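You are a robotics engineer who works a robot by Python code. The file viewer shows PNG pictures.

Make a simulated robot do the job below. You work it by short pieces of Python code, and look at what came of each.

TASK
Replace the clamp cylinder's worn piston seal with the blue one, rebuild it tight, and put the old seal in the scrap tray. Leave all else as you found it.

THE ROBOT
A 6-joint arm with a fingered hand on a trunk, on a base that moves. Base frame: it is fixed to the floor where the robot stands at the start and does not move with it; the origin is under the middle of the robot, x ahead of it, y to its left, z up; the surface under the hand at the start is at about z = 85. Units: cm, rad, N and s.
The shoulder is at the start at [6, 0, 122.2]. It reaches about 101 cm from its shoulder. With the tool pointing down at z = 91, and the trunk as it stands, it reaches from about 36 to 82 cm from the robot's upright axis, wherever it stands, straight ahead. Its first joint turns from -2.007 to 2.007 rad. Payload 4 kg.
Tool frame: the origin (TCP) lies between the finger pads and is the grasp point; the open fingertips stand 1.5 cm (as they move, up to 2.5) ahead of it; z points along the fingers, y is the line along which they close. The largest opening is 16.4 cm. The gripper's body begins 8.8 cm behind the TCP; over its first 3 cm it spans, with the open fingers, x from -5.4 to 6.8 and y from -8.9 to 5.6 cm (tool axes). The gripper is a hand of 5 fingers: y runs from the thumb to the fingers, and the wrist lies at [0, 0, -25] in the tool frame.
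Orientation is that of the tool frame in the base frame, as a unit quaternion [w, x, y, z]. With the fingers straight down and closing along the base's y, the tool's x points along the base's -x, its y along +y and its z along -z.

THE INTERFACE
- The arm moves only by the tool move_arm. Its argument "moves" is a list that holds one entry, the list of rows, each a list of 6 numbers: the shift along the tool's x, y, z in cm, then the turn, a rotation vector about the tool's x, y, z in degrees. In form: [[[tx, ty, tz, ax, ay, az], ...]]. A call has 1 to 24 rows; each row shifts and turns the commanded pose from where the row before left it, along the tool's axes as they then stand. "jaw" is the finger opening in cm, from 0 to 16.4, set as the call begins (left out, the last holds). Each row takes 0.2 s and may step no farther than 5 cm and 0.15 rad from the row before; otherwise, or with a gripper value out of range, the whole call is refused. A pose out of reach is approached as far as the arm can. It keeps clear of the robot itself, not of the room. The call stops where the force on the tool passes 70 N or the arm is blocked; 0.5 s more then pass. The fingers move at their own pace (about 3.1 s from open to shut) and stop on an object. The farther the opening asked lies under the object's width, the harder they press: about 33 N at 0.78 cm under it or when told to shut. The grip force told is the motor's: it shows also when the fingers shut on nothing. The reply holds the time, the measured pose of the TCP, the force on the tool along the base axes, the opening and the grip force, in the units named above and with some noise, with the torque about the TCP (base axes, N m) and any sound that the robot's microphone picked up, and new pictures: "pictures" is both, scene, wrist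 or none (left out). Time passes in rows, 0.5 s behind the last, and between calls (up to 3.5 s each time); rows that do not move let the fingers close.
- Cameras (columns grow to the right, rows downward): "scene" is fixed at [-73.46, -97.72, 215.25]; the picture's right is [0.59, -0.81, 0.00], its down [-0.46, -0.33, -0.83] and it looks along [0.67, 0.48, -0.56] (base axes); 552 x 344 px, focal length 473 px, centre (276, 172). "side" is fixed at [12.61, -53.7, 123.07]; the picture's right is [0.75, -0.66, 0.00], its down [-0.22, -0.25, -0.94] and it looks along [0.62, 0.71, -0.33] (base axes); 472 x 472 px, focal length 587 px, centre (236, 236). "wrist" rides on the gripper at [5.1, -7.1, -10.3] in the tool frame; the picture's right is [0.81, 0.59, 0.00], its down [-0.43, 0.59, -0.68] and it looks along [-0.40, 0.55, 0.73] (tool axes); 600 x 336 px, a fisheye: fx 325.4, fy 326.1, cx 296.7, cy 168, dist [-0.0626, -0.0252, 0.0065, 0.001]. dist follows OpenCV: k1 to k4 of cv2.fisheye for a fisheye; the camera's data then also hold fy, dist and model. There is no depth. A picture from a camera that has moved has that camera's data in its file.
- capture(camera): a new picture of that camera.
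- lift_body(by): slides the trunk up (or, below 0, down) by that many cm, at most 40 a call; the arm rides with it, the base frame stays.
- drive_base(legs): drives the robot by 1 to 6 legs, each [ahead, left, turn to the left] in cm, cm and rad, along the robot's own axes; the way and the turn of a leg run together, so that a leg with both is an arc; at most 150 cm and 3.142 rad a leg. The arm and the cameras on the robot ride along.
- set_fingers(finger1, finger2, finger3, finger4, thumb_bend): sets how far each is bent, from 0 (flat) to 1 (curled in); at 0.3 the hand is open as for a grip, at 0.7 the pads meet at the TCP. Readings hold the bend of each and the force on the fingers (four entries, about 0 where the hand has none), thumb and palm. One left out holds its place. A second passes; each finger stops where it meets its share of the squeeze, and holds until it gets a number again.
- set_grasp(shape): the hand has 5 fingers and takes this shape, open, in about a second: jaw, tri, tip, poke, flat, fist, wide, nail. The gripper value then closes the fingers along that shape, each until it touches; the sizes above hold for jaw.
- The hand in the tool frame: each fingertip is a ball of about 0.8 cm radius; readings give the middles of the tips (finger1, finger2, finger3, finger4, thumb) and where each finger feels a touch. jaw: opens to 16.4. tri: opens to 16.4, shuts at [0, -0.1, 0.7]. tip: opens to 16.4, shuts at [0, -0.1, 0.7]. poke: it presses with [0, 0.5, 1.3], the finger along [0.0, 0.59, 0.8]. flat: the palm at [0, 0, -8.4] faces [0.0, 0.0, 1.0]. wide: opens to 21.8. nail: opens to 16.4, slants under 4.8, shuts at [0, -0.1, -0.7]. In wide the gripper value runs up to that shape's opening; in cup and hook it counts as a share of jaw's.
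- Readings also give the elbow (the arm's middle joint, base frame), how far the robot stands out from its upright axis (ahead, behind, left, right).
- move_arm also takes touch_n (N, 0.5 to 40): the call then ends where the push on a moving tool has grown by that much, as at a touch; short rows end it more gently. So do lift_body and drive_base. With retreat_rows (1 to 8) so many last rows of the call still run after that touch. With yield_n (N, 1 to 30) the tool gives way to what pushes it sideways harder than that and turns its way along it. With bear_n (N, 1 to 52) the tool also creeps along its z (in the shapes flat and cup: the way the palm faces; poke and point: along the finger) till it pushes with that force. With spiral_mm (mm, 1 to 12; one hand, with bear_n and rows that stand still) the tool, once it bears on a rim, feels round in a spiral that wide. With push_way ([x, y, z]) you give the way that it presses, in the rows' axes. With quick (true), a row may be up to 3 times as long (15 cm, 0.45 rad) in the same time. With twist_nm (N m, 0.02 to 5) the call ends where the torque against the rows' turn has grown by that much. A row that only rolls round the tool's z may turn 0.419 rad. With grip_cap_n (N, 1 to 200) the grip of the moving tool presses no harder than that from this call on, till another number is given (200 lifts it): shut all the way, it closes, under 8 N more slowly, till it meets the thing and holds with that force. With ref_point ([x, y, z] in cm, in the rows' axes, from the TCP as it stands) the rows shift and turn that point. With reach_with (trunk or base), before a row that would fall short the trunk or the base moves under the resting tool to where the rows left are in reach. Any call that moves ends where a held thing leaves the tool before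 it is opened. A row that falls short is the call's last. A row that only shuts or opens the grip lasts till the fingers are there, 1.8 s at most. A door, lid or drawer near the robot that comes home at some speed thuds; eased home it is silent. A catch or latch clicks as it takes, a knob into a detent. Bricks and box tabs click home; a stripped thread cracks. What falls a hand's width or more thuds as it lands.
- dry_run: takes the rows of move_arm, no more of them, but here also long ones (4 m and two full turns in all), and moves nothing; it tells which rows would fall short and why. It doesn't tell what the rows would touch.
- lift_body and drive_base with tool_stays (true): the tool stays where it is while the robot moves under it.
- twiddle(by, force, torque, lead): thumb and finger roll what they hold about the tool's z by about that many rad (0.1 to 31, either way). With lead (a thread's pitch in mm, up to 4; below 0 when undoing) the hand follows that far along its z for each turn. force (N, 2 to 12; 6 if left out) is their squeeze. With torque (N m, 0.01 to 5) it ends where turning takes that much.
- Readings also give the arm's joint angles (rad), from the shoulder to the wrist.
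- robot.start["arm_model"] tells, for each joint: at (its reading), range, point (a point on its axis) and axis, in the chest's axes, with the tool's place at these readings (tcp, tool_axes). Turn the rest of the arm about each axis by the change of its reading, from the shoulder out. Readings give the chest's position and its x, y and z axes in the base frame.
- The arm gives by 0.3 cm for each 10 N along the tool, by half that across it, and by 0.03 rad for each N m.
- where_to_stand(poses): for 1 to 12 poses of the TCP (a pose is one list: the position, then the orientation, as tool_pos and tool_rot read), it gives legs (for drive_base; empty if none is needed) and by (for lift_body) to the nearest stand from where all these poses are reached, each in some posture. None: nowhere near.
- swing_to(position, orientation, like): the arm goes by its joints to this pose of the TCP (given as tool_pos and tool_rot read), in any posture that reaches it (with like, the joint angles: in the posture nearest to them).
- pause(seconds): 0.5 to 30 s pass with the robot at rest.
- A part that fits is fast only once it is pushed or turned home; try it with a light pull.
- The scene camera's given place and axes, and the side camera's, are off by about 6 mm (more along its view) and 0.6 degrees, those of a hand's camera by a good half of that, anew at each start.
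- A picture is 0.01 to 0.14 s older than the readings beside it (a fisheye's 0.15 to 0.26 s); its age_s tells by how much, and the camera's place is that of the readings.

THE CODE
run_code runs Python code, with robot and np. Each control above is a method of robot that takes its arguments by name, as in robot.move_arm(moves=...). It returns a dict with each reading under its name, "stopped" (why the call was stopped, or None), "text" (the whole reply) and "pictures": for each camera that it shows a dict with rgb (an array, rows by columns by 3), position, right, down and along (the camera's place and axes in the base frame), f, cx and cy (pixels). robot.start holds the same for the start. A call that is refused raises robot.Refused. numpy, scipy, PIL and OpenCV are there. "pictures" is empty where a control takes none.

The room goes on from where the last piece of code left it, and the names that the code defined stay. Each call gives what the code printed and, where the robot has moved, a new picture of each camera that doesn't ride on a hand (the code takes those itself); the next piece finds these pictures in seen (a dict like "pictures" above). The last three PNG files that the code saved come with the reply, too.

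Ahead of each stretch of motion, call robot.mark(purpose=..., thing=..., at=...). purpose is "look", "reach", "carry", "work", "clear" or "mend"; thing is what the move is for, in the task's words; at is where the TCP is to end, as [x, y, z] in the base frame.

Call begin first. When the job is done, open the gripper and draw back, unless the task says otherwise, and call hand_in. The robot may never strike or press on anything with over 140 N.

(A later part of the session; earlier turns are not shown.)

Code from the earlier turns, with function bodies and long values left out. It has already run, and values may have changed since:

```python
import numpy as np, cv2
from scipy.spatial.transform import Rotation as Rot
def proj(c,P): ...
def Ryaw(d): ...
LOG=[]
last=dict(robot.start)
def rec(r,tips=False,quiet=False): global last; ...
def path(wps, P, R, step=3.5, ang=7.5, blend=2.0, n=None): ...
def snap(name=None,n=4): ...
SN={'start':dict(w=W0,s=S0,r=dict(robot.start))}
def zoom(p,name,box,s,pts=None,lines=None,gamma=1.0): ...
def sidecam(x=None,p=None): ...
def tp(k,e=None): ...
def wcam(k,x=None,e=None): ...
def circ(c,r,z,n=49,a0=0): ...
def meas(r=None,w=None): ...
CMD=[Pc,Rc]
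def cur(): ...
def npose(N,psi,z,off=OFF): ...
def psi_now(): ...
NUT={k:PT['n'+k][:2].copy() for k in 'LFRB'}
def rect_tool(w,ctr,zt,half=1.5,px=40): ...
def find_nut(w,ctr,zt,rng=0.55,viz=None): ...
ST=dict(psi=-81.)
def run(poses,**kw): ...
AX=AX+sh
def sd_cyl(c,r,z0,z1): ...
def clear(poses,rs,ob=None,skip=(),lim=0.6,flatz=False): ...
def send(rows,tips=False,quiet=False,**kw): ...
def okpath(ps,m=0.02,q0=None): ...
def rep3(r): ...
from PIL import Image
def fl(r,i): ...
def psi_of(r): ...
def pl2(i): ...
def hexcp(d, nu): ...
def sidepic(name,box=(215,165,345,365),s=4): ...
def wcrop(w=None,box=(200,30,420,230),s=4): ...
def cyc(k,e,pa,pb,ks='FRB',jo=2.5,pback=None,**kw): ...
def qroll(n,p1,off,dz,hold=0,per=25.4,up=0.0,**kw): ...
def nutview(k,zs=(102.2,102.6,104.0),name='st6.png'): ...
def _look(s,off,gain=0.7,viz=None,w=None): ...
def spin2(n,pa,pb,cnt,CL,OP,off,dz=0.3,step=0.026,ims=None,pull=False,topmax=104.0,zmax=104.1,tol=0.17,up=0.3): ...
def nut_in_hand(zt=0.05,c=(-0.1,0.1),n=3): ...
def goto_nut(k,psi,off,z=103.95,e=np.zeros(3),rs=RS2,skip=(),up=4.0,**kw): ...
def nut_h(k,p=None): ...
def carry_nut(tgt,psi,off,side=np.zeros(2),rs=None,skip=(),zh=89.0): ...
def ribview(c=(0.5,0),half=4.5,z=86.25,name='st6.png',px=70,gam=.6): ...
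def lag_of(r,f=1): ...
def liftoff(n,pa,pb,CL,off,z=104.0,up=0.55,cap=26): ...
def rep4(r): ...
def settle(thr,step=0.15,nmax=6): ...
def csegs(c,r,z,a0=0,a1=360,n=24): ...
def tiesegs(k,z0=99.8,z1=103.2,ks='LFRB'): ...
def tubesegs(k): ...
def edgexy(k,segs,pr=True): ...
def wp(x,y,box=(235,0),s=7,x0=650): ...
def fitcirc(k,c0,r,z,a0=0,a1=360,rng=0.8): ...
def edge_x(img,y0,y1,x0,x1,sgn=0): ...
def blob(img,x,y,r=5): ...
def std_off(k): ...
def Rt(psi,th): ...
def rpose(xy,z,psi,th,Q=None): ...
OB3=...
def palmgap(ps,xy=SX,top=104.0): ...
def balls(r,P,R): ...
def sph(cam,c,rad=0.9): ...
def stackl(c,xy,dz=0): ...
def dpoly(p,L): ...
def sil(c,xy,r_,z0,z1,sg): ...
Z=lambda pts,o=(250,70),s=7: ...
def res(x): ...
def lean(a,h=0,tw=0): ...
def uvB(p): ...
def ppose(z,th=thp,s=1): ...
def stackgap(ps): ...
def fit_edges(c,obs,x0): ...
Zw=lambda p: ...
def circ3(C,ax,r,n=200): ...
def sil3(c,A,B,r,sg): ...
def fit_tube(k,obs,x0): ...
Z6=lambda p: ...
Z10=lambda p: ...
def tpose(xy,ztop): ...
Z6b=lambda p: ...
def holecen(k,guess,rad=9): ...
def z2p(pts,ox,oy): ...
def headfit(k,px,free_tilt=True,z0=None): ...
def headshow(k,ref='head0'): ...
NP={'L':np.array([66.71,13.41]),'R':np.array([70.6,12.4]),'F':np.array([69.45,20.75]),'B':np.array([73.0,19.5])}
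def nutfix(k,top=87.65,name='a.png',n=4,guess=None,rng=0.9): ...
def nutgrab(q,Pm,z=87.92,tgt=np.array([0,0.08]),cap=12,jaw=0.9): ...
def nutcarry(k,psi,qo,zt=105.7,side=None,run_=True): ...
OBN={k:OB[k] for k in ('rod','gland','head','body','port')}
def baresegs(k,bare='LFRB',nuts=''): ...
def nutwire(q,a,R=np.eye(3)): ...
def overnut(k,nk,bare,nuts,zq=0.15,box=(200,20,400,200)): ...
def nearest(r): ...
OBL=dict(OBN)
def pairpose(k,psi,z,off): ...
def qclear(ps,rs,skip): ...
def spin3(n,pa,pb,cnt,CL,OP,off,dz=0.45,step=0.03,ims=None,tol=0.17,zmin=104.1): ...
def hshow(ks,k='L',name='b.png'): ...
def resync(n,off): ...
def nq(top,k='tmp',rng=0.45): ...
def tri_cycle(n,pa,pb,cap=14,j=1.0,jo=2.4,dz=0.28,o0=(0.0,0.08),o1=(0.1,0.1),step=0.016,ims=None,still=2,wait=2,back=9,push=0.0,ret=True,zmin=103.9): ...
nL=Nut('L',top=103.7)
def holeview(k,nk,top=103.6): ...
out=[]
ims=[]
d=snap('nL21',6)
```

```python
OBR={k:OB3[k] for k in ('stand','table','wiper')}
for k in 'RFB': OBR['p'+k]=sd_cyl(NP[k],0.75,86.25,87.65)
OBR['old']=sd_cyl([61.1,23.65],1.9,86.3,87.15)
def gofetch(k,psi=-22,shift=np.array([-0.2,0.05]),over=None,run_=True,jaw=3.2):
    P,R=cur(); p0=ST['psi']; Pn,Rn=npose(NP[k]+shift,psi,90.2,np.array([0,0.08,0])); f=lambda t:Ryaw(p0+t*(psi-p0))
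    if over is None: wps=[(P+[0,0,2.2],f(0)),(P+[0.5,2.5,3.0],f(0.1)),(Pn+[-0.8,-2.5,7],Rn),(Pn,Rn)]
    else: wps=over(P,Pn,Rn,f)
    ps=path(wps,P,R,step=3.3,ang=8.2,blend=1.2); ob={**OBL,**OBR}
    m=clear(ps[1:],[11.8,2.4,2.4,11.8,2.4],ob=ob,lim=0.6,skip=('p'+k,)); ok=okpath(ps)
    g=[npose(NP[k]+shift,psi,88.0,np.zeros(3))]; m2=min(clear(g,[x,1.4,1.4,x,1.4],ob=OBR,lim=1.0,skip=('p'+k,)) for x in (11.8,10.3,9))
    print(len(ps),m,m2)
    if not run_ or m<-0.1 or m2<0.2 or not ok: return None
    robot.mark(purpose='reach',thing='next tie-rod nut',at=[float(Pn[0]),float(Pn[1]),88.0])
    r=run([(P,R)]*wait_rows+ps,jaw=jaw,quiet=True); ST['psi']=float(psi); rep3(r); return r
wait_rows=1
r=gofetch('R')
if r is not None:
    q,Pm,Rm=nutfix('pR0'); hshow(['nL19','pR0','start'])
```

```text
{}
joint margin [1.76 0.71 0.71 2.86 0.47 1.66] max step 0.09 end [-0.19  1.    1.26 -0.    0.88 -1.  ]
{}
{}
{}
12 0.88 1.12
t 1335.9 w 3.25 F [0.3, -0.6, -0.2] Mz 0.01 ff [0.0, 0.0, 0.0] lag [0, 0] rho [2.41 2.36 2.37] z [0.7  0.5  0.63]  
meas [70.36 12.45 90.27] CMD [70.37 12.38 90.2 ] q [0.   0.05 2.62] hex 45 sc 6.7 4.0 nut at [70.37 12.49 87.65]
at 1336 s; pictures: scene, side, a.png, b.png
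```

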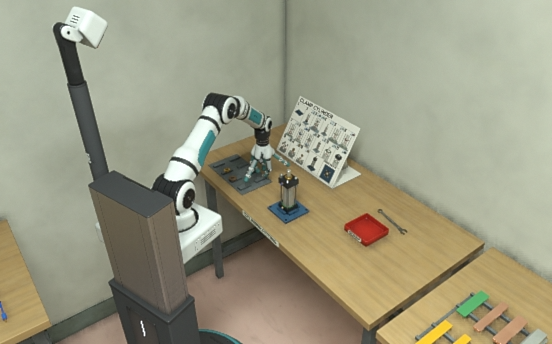

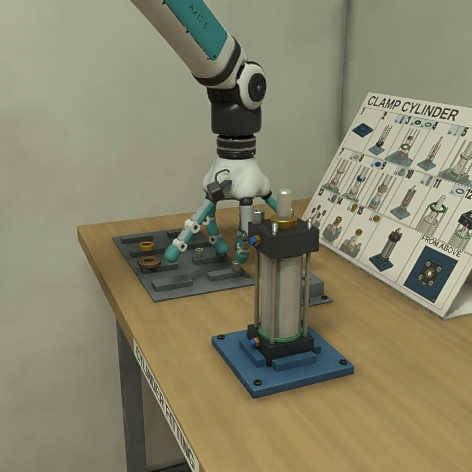

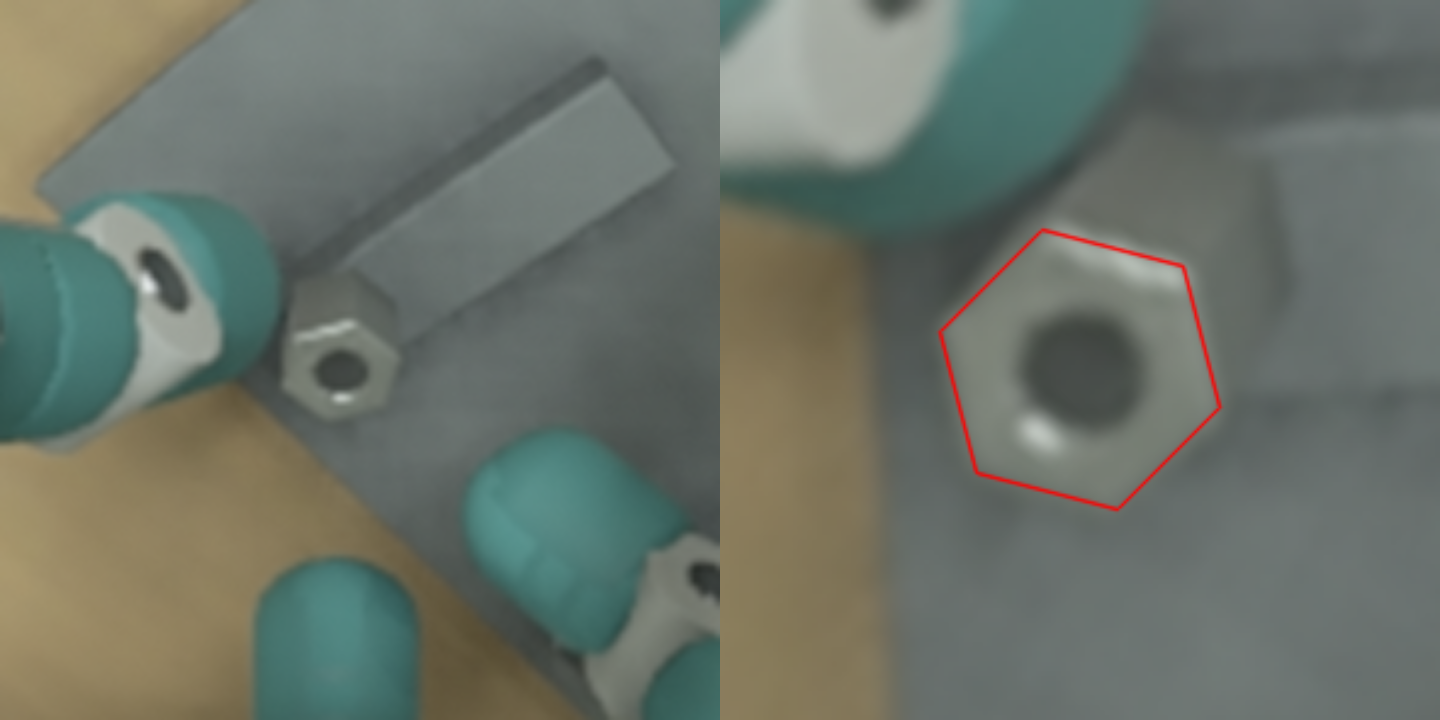

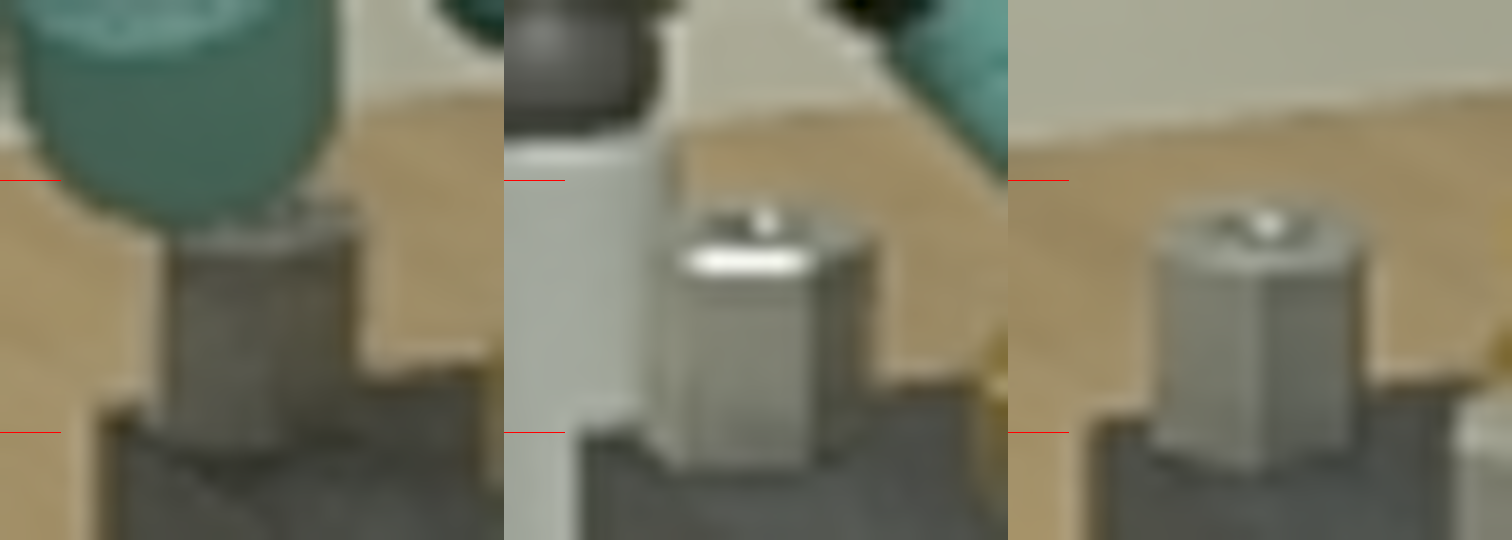

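```python
def nutgrab(q,Pm,z=88.0,tgt=np.array([0,0.05]),cap=12,jaw=0.9):
    P,R=cur(); d=R@np.r_[q[:2]-tgt,0]; dz=z-Pm[2]
    ps=[(P+d*0.7+[0,0,dz*0.4],R),(P+d+[0,0,dz*0.8],R),(P+d+[0,0,dz],R)]
    r=run(ps,quiet=True); rep3(r)
    r=send([[0]*6]*2,jaw=jaw,grip_cap_n=cap,quiet=True); rep3(r); print(r.get('touch')); return r
r=nutgrab(q,Pm)
q,Pm,Rm=nutfix('pR1',rng=0.5)
OBN['nL']=OBL['nL']
ps=nutcarry('R',-55,np.array([0,0.03]),run_=False)
```

```text
t 1336.9 w 3.25 F [-0.6, 0.1, -0.3] Mz 0.01 ff [0.0, 0.0, 0.0] lag [0, 0] rho [2.41 2.36 2.37] z [0.7  0.5  0.63]  
t 1338.6 w 1.6 F [0.3, -0.7, 0.0] Mz 0.0 ff [2.7, 2.8, 4.4] lag [0, 0] rho [1.22 1.52 1.22] z [0.63 0.46 0.4 ]  
[None, [0.18, 0.6, 0.6], [-0.61, 0.6, 0.48], None, [-0.11, -0.58, 0.43]]
meas [70.12 12.42 87.94] CMD [70.37 12.38 87.93] q [-0.27  0.15  0.29] hex 54 sc 5.7 4.0 nut at [70.43 12.46 87.65]
{'rod': (0.18, 'T.1', 10)}
{'rod': (0.19, 'T.1', 10)}
joint margin [1.71 0.8  0.85 2.86 0.44 2.01] max step 0.07 end [ 0.23  0.49  1.72 -0.    0.94 -0.84]
14
at 1339 s; pictures: scene, side, a.png
```

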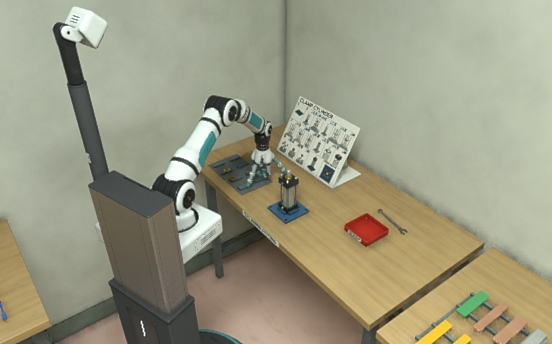

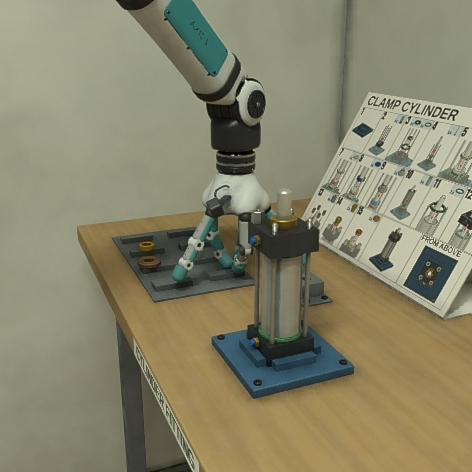

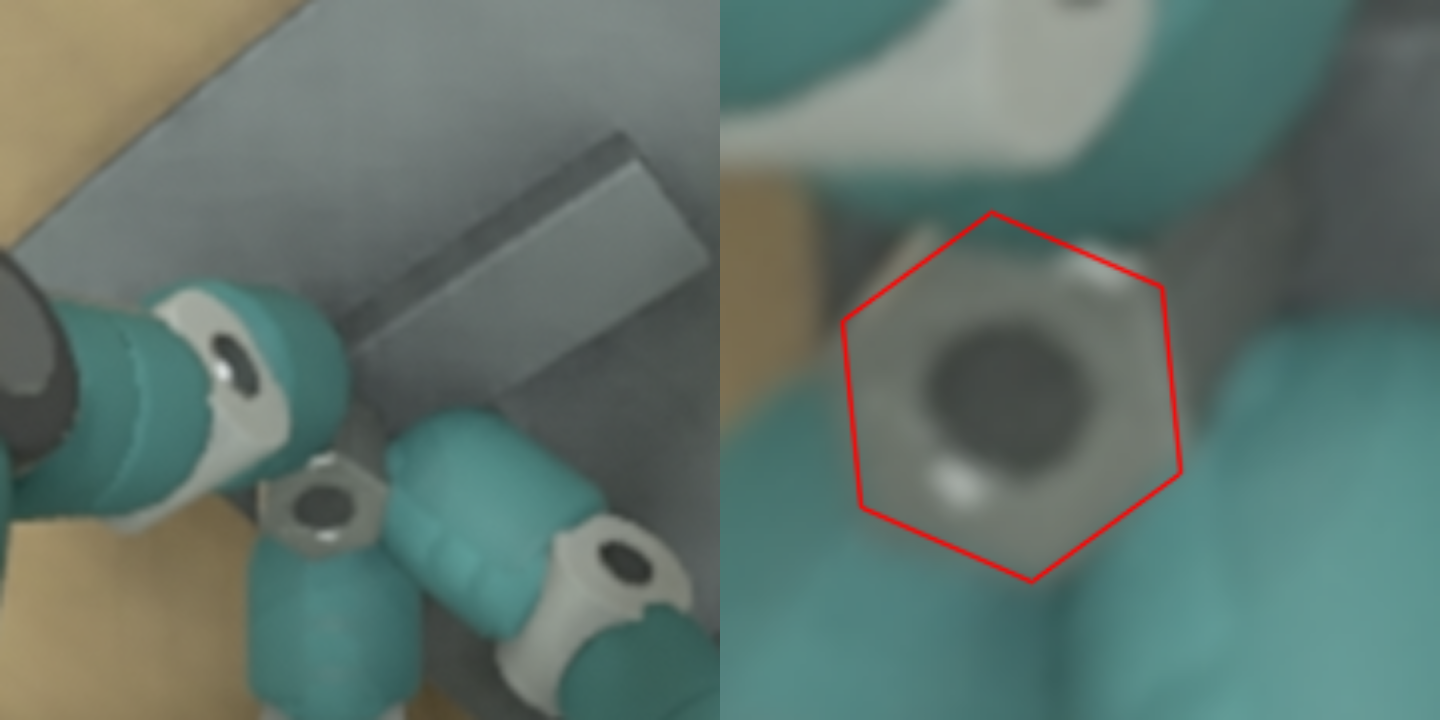

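```python
sideR=lambda P,Pn,Rn,f,out:[(P+[0,0,3.0],f(0.03)),(np.r_[(P+0.5*(Pn-P))[:2]+[0.8,0],104.5],f(0.6)),(Pn+np.array([2.2,0.3,1.8]),Rn),(Pn,Rn)]
r=nutcarry('R',-55,np.array([-0.2,0.1]),zt=105.8,side=sideR)
d=snap('nR2'); q,dxy,e=overnut('nR2','R','FRB','L',zq=0.29)
```

```text
{'rod': (0.25, '2.2', 13)}
{'rod': (0.25, '2.2', 13)}
joint margin [1.73 0.8  0.84 2.86 0.42 2.01] max step 0.07 end [ 0.23  0.48  1.72 -0.    0.94 -0.84]
14
t 1341.8 w 1.56 F [0.3, 0.1, -0.1] Mz 0.0 ff [2.4, 3.9, 5.9] lag [4, 0] rho [1.19 1.52 1.14] z [0.65 0.46 0.34]  
edgefit nR2 shift [0.76 0.1  0.27] score 0.53 vs CMD [0.71 0.03 0.15]
nut q [-0.3   0.23  0.29] 42 sc 5.8 nut top [ 60.44 -12.5  105.66] to rod [-0.87 -0.02] e [0.71 0.03 0.15]
at 1342 s; pictures: scene, side, a.png, b.png
```

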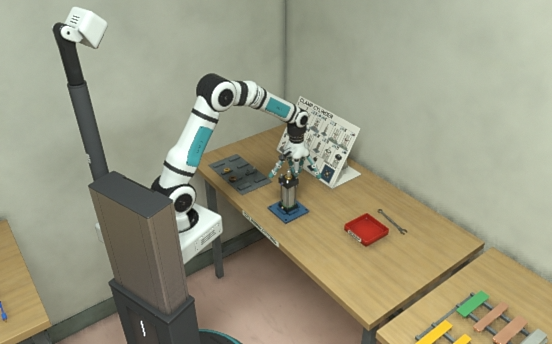

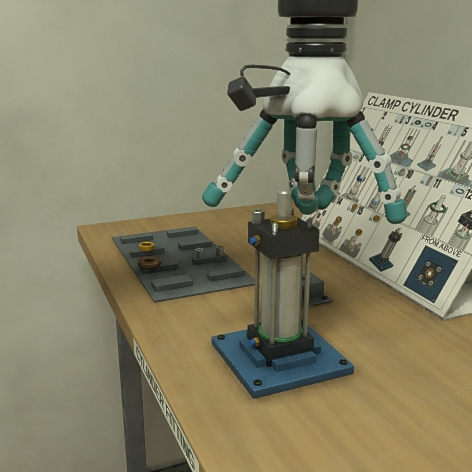

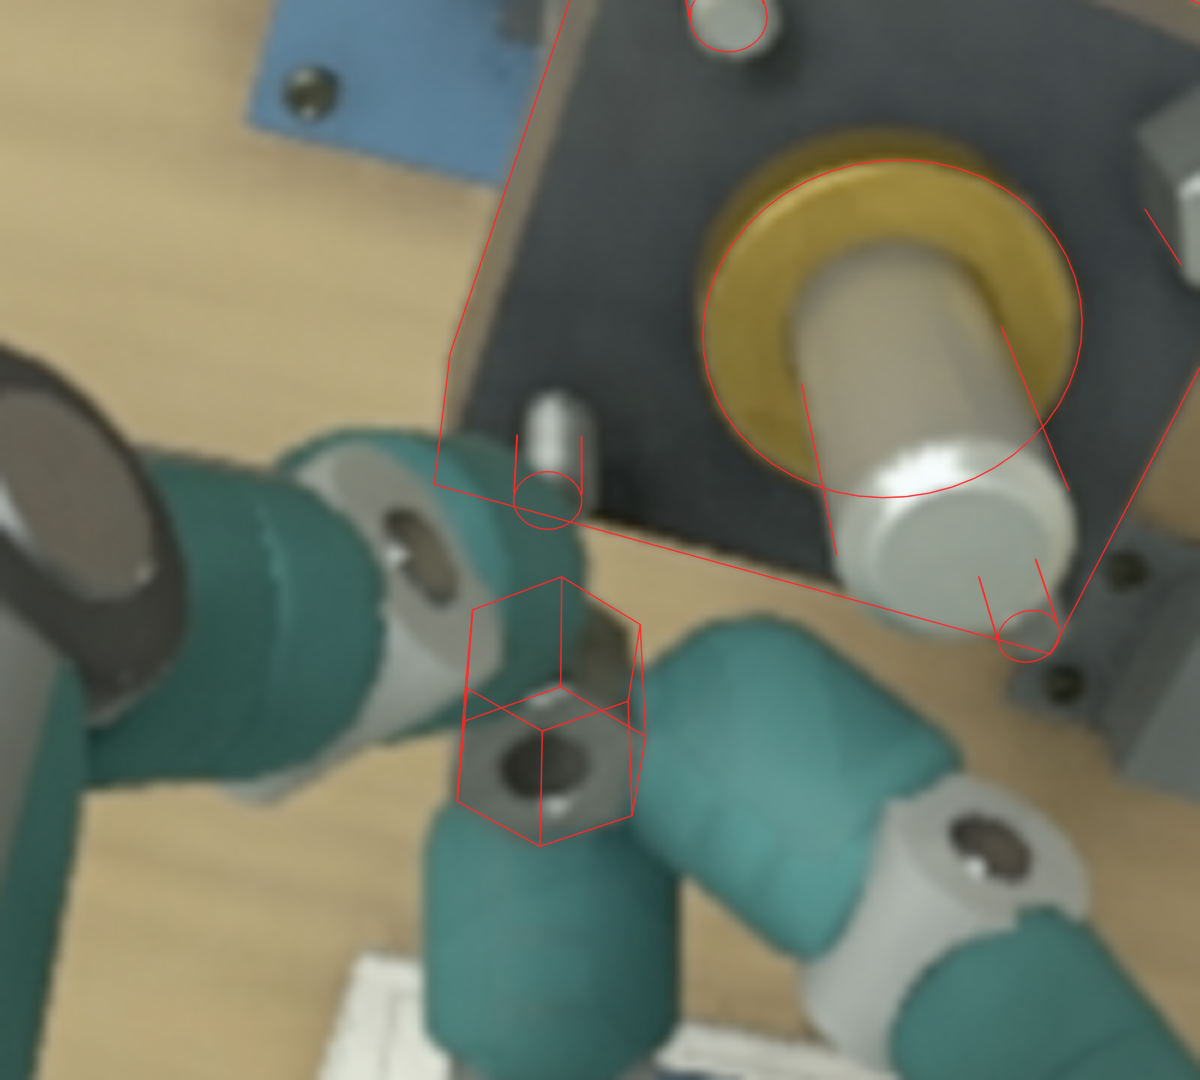

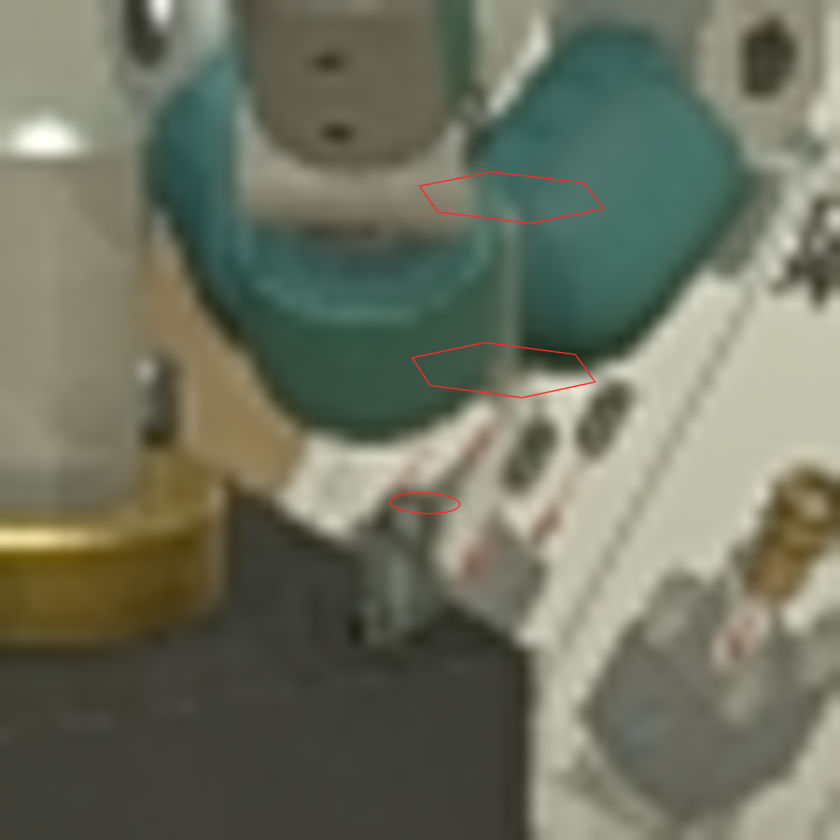

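```python
print(last['tool_pos'],CMD[0],tp('nR2',np.zeros(6))[0],meas()[0],psi_now())
d=snap('nR2b'); k='nR2b'; P,R=tp(k); print(P,Rot.from_matrix(R@Ryaw(-55).T).as_rotvec(degrees=True)); c=wcam(k); w=d['w']
Ls=[proj(c,np.array(s_)) for s_ in baresegs(k,'FRB','L')]+[proj(c,circ(NUT[n],.27,103.35)) for n in 'FRB']+[proj(c,circ(AX,1.5,103.1)),proj(c,circ(AX,.8,106.1))]
zoom(w,'a.png',(200,0,440,200),5,lines=Ls,gamma=.75)
sc0=sidecam(); u=proj(sc0,np.r_[NUT['R'],104])[0].astype(int)
zoom(d['s'],'b.png',(u[0]-40,u[1]-40,u[0]+30,u[1]+30),12,lines=[proj(sc0,sph(sc0,b)) for b in balls(last,P,R)]+[proj(sc0,circ(NUT['R'],.27,103.35)),proj(sc0,circ(AX,.8,106.1))],gamma=.8)
print(np.abs(SN['nR2']['w']['f32']-w['f32']).mean())
```

```text
[59.26, -12.48, 105.62] [ 59.37 -12.42 105.8 ] [ 59.32 -12.48 105.68] [ 59.32 -12.48 105.68] -55.00000000000001
[ 59.32 -12.48 105.68] [-0.05 -0.1   0.05]
2.9367552
at 1342 s; pictures: a.png, b.png
```

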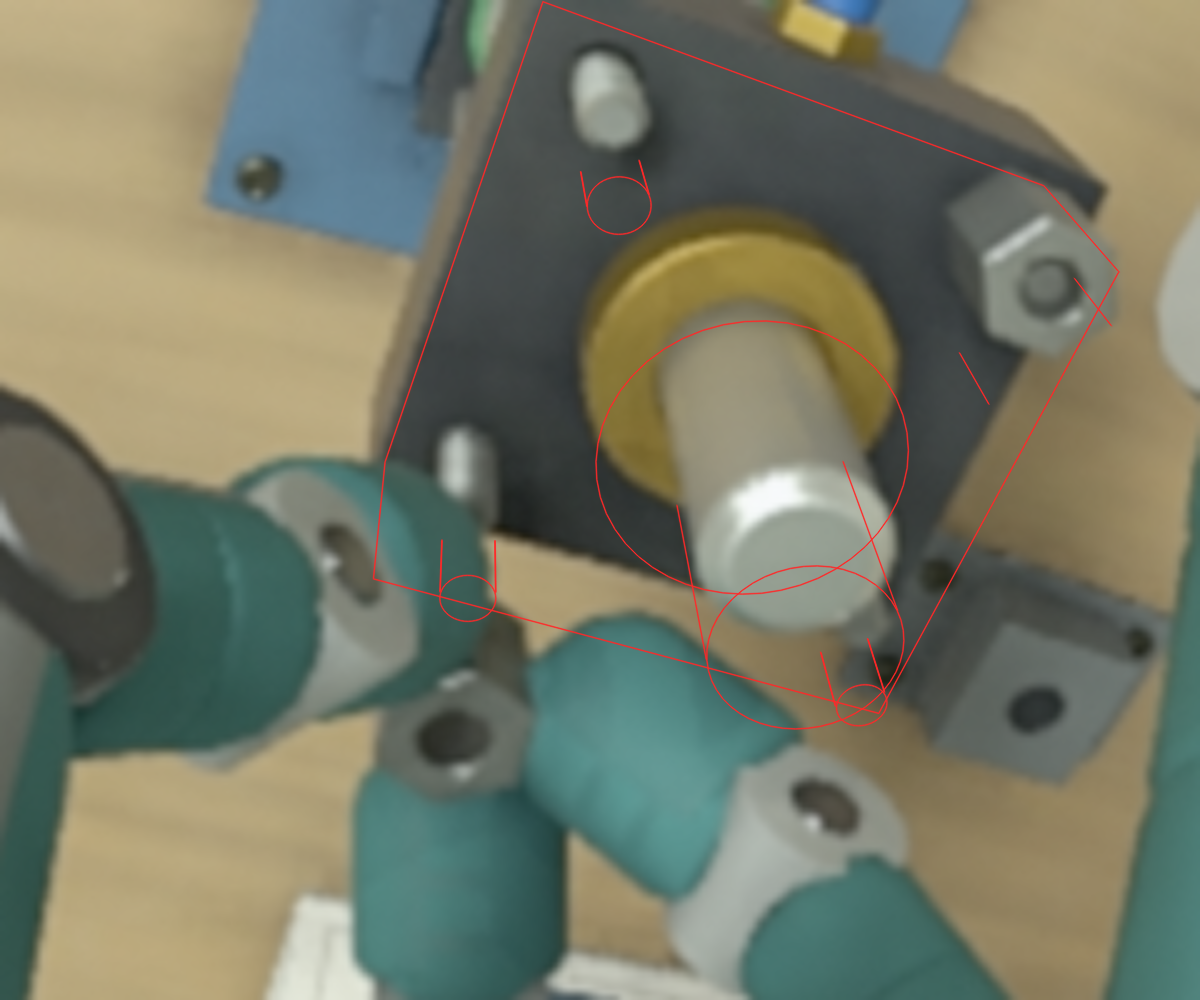

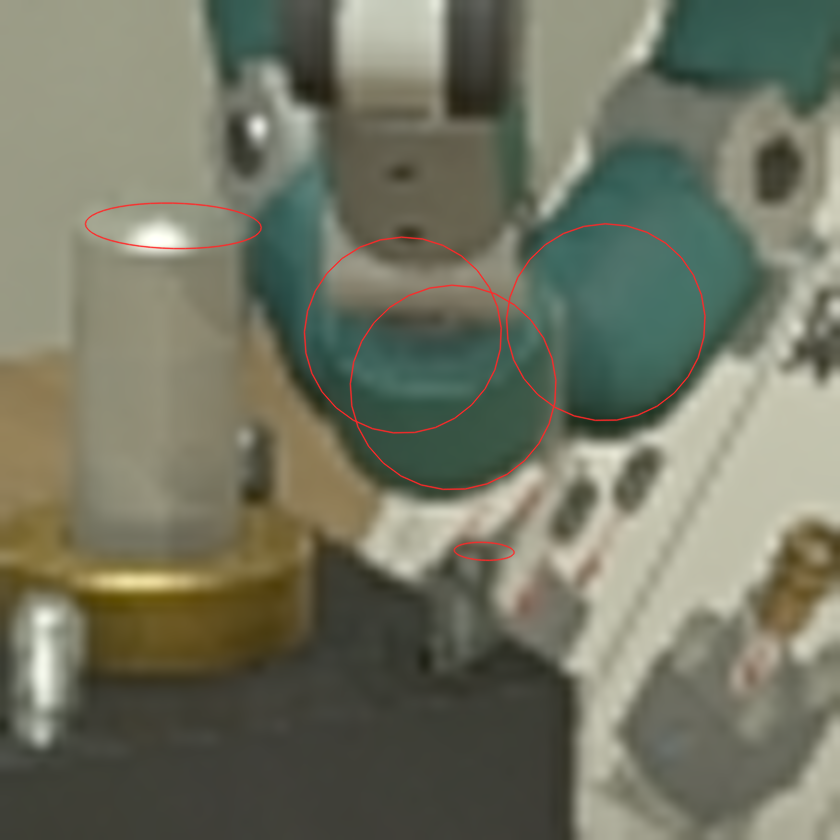

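```python
c_=robot.capture(camera='wrist'); print({k:v for k,v in c_['pictures']['wrist'].items() if k!='rgb'},c_['text'][:300])
r=rec(robot.pause(seconds=0.5),quiet=True); print(r['time_s'],r['tool_pos'])
d=snap('nR2c'); q,dxy,e=overnut('nR2c','R','FRB','L',zq=0.29)
```

```text
{'position': array([ 50.64, -12.47, 116.01]), 'right': array([ 0.02,  1.  , -0.  ]), 'down': array([ 0.73, -0.01,  0.68]), 'along': array([ 0.68, -0.01, -0.73]), 'f': 325.4, 'cx': 296.7, 'cy': 168.0, 'fy': 326.1, 'dist': array([-0.06, -0.03,  0.01,  0.  ]), 'model': 'fisheye', 'age_s': 0.209} taken
1342.3 [59.45, -12.64, 105.53]
edgefit nR2c shift [ 0.2   0.08 -0.01] score 0.60 vs CMD [ 0.19  0.01 -0.2 ]
nut q [-0.3   0.23  0.29] 42 sc 5.8 nut top [ 59.92 -12.53 105.31] to rod [-0.35  0.  ] e [ 0.19  0.01 -0.2 ]
at 1342 s; pictures: scene, side, a.png, b.png
```

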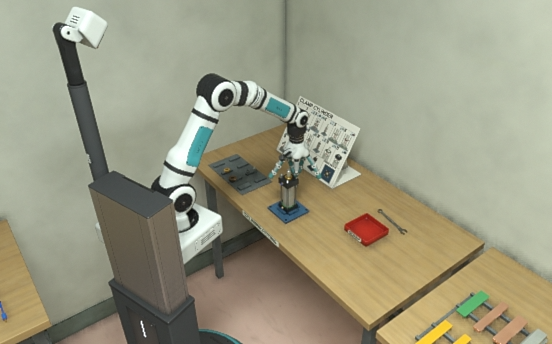

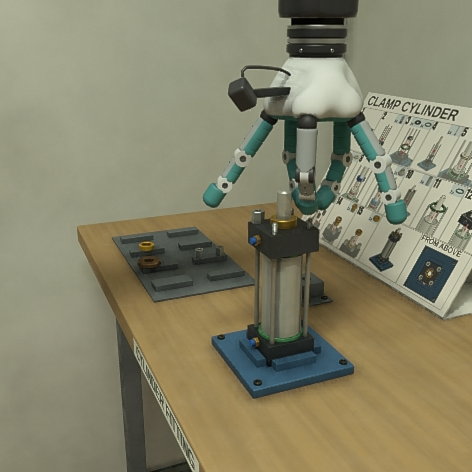

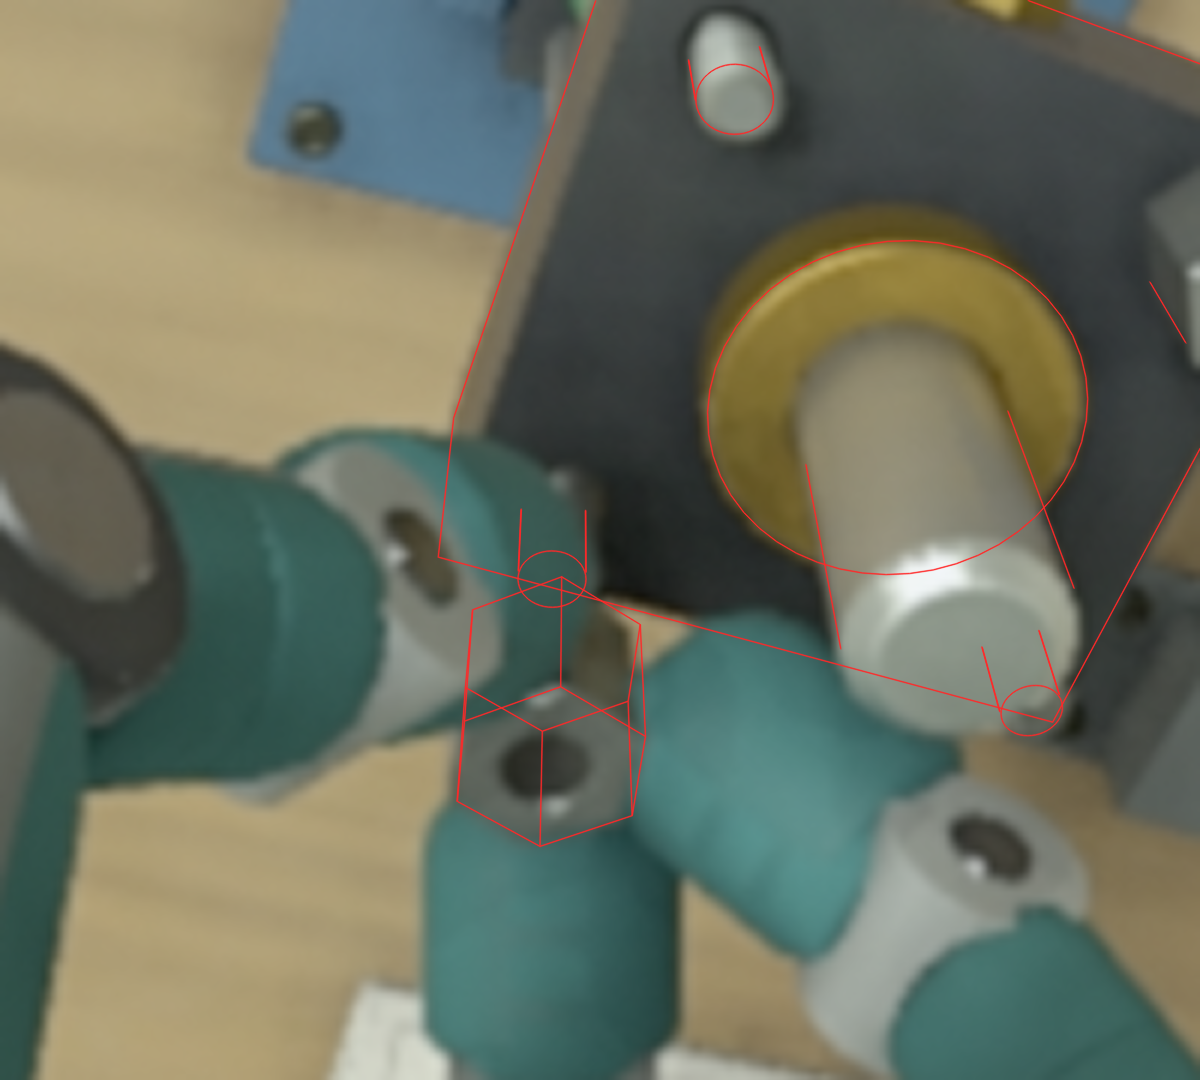

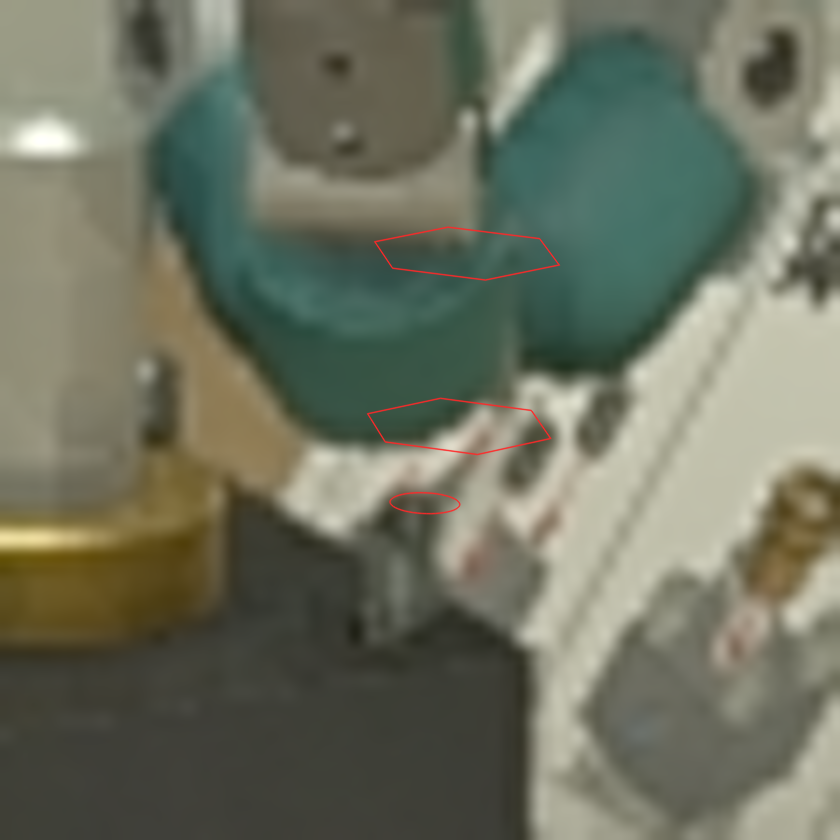

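```python
P,R=cur()
ps=[(P+np.array([-0.2,0.08,-z]),R) for z in (0.2,0.45,0.65,0.85,1.05,1.2,1.35,1.5)]
r=run(ps,touch_n=3,quiet=True); rep3(r); print(r['tool_pos'])
d=snap('nR3'); q,dxy,e=overnut('nR3','R','FRB','L',zq=0.18)
```

```text
t 1344.4 w 1.51 F [0.4, -0.5, 0.0] Mz 0.01 ff [2.5, 4.3, 5.8] lag [5, 1] rho [1.13 1.36 0.91] z [0.5  0.44 0.32] stopped in row 8: the force on the tool changed by as much as was asked; the commanded pose now lies on the row's line, as far along as the tool got 
[59.22, -12.52, 104.71]
edgefit nR3 shift [ 0.22  0.04 -0.15] score 0.60 vs CMD [ 0.22  0.04 -0.15]
nut q [-0.38  0.25  0.18] 48 sc 5.6 nut top [ 59.74 -12.62 104.36] to rod [-0.17  0.1 ] e [ 0.22  0.04 -0.15]
at 1345 s; pictures: scene, side, a.png, b.png
```

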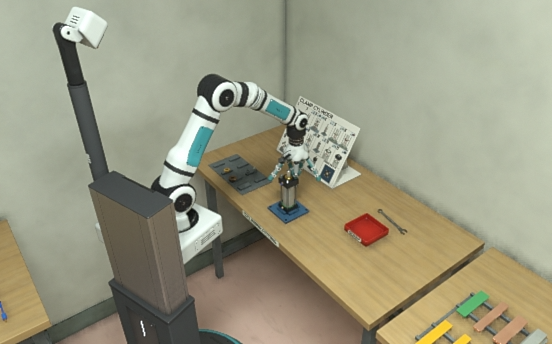

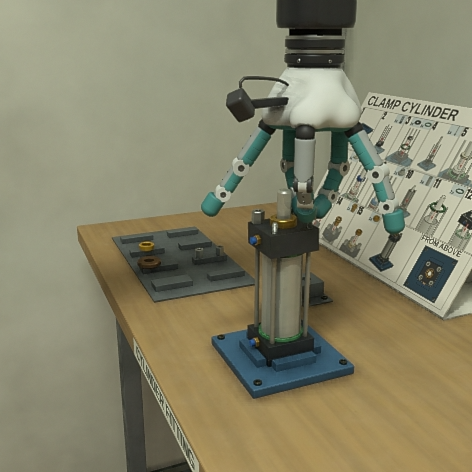

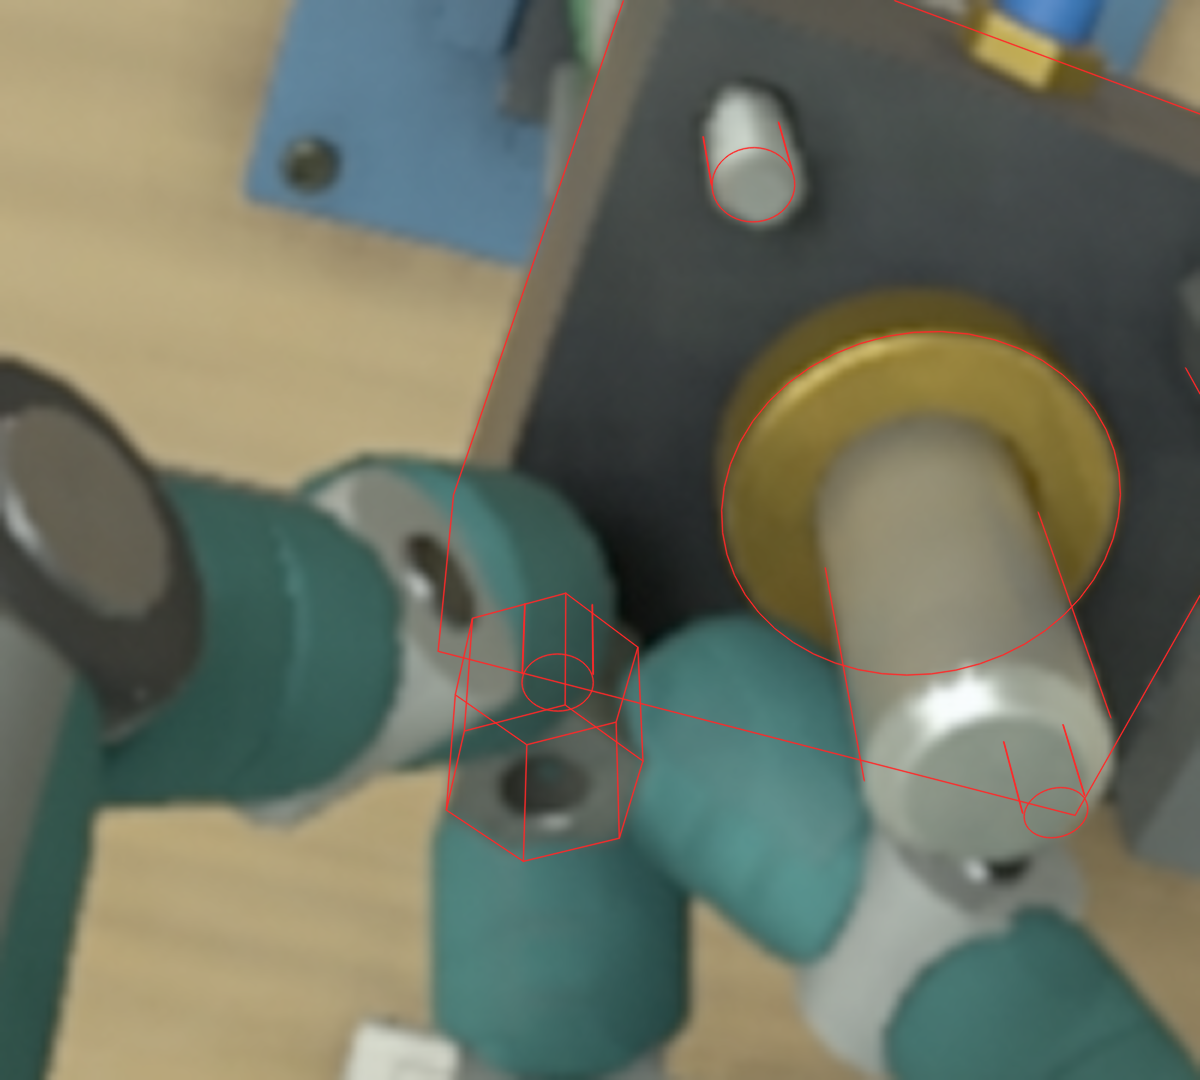

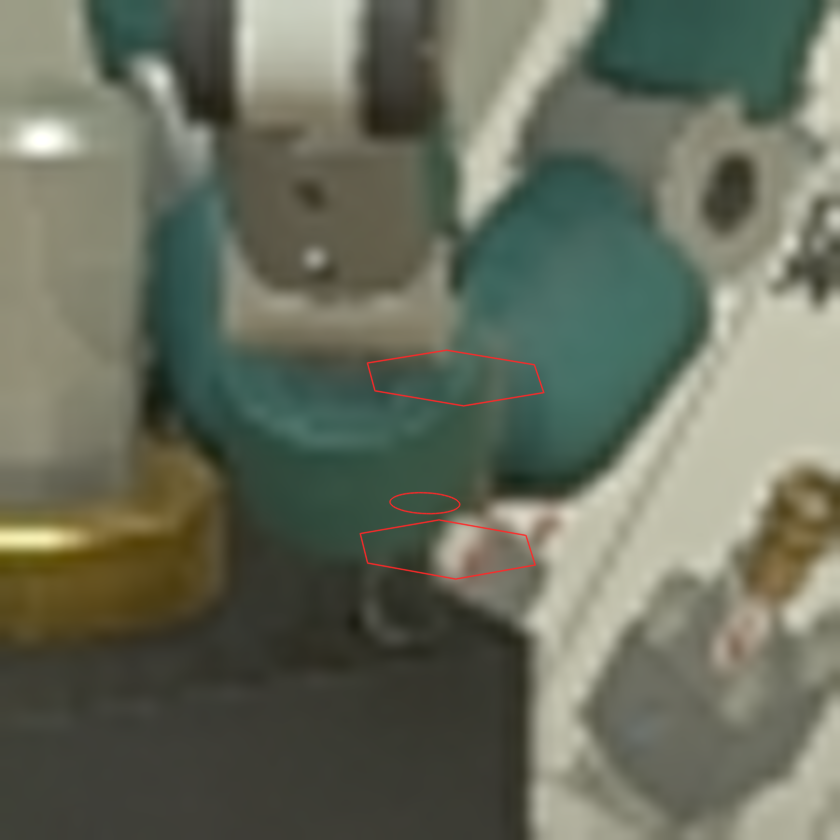

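```python
P,R=cur()
ps=[(P+np.array([0.1,0.11,-z]),R) for z in (-0.08,0.05,0.2,0.35,0.5,0.65,0.75)]
r=run(ps,touch_n=3,quiet=True); rep3(r); print(r['tool_pos'])
d=snap('nR4'); q,dxy,e=overnut('nR4','R','FRB','L',zq=-0.1)
```

```text
t 1346.0 w 1.36 F [0.5, 0.1, 1.3] Mz 0.0 ff [2.8, 5.1, 6.8] lag [6, 1] rho [1.19 1.36 0.91] z [0.6  0.44 0.32] stopped in row 4: the force on the tool changed by as much as was asked; the commanded pose now lies on the row's line, as far along as the tool got 
[59.28, -12.58, 104.75]
edgefit nR4 shift [ 0.16 -0.01 -0.06] score 0.60 vs CMD [ 0.16 -0.01 -0.06]
nut q [-0.22  0.03 -0.1 ] 42 sc 5.8 nut top [ 59.59 -12.56 104.73] to rod [-0.02  0.04] e [ 0.16 -0.01 -0.06]
at 1346 s; pictures: scene, side, a.png, b.png
```

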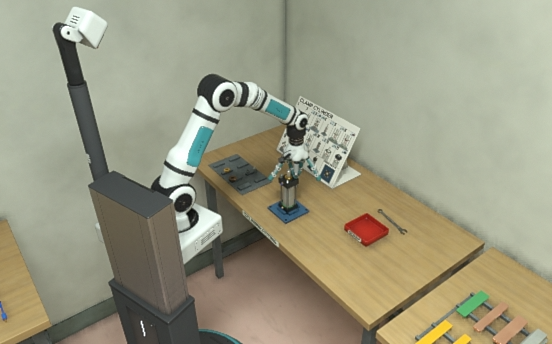

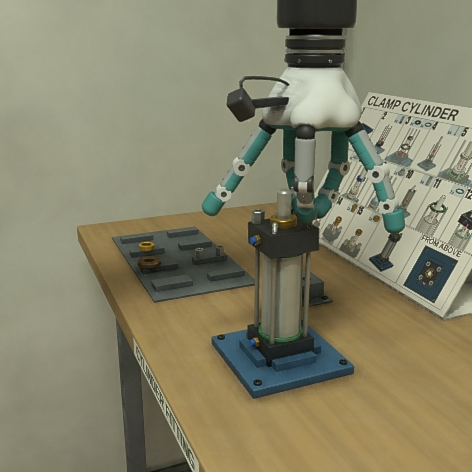

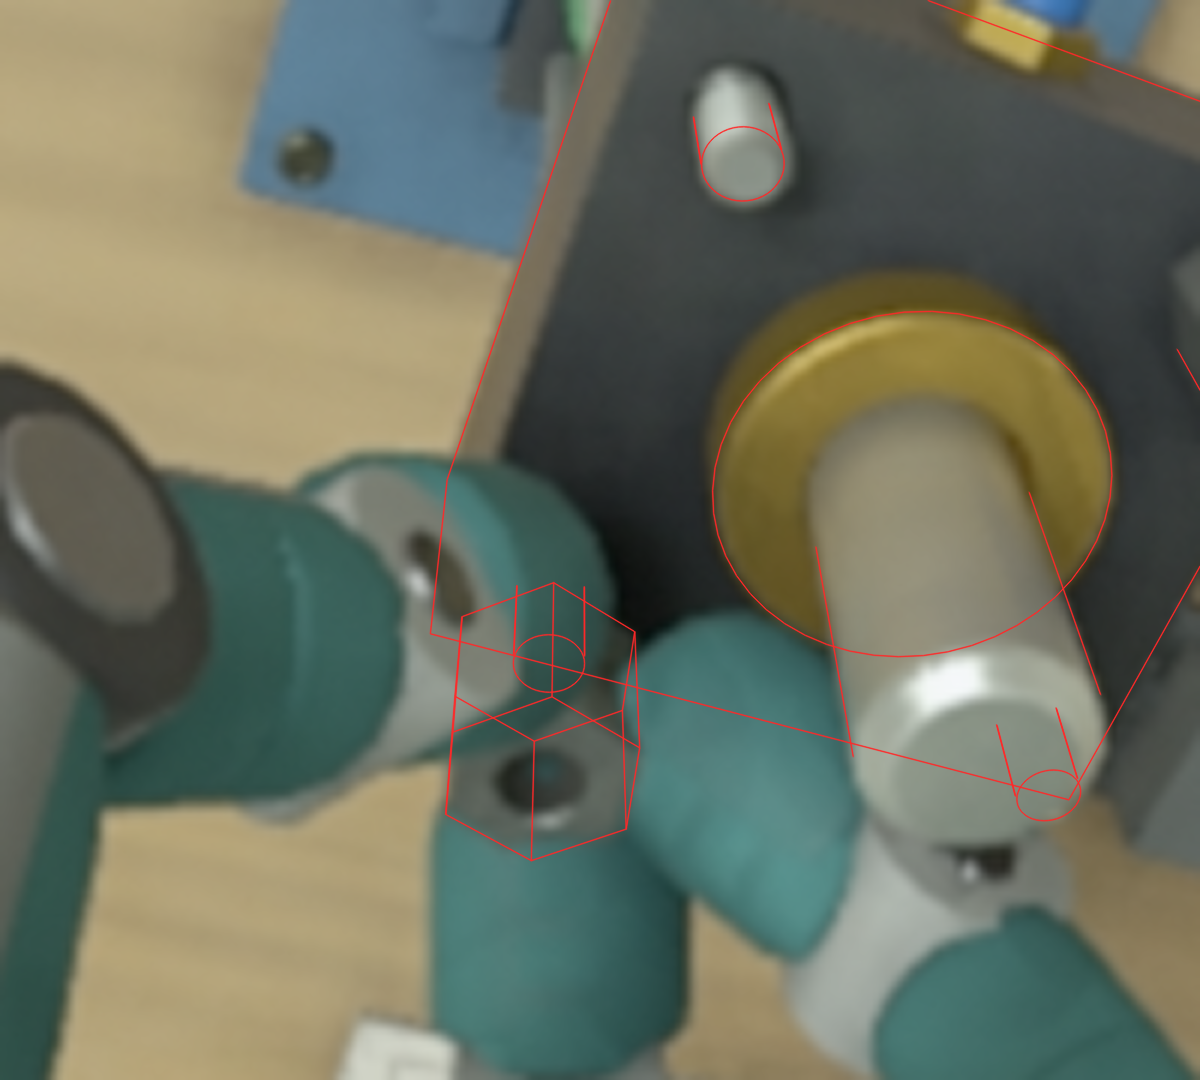

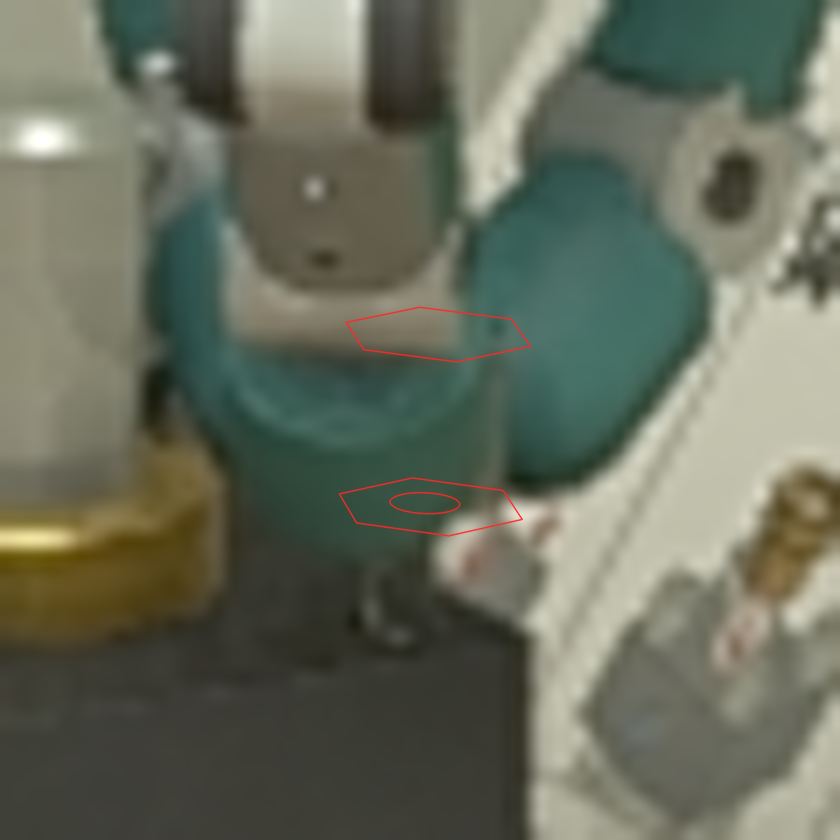

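```python
d=snap('nR4b',12)
ims=[zoom(SN[k]['w'],None,(265,110,320,172),11,gamma=.55) for k in ('pR1','nR2c','nR4b')]
Image.fromarray(np.hstack(ims)).save('a.png')
sc0=sidecam(); u=proj(sc0,np.r_[NUT['R'],104])[0].astype(int)
ims=[zoom(SN[k]['s'],None,(u[0]-15,u[1]-16,u[0]+15,u[1]+20),20,gamma=.6) for k in ('tw1','nR2c','nR4b')]
Image.fromarray(np.hstack(ims)).save('b.png'); print(last.get('touch'),last['fingertips'])
for i in range(len(LOG)-5,len(LOG)): print(LOG[i].get('touch'))
```

```text
[None, [0.21, 0.57, 0.6], [-0.54, 0.83, 0.45], None, [-0.11, -0.48, 0.36]] [[9.94, -3.22, -0.06], [0.59, 1.03, 0.6], [-0.82, 1.08, 0.44], [-8.91, -2.92, 0.54], [0.01, -0.91, 0.32]]
[None, [0.18, 0.6, 0.6], [-0.61, 0.6, 0.48], None, [-0.11, -0.58, 0.43]]
[None, [0.14, 0.68, 0.63], [-0.77, 0.61, 0.49], None, [-0.22, -0.62, 0.44]]
[None, [0.2, 0.6, 0.65], [-0.66, 0.64, 0.43], None, [-0.19, -0.55, 0.43]]
[None, [0.33, 0.57, 0.43], [-0.68, 0.74, 0.54], None, [-0.09, -0.49, 0.24]]
[None, [0.21, 0.57, 0.6], [-0.54, 0.83, 0.45], None, [-0.11, -0.48, 0.36]]
at 1346 s; pictures: a.png, b.png
```

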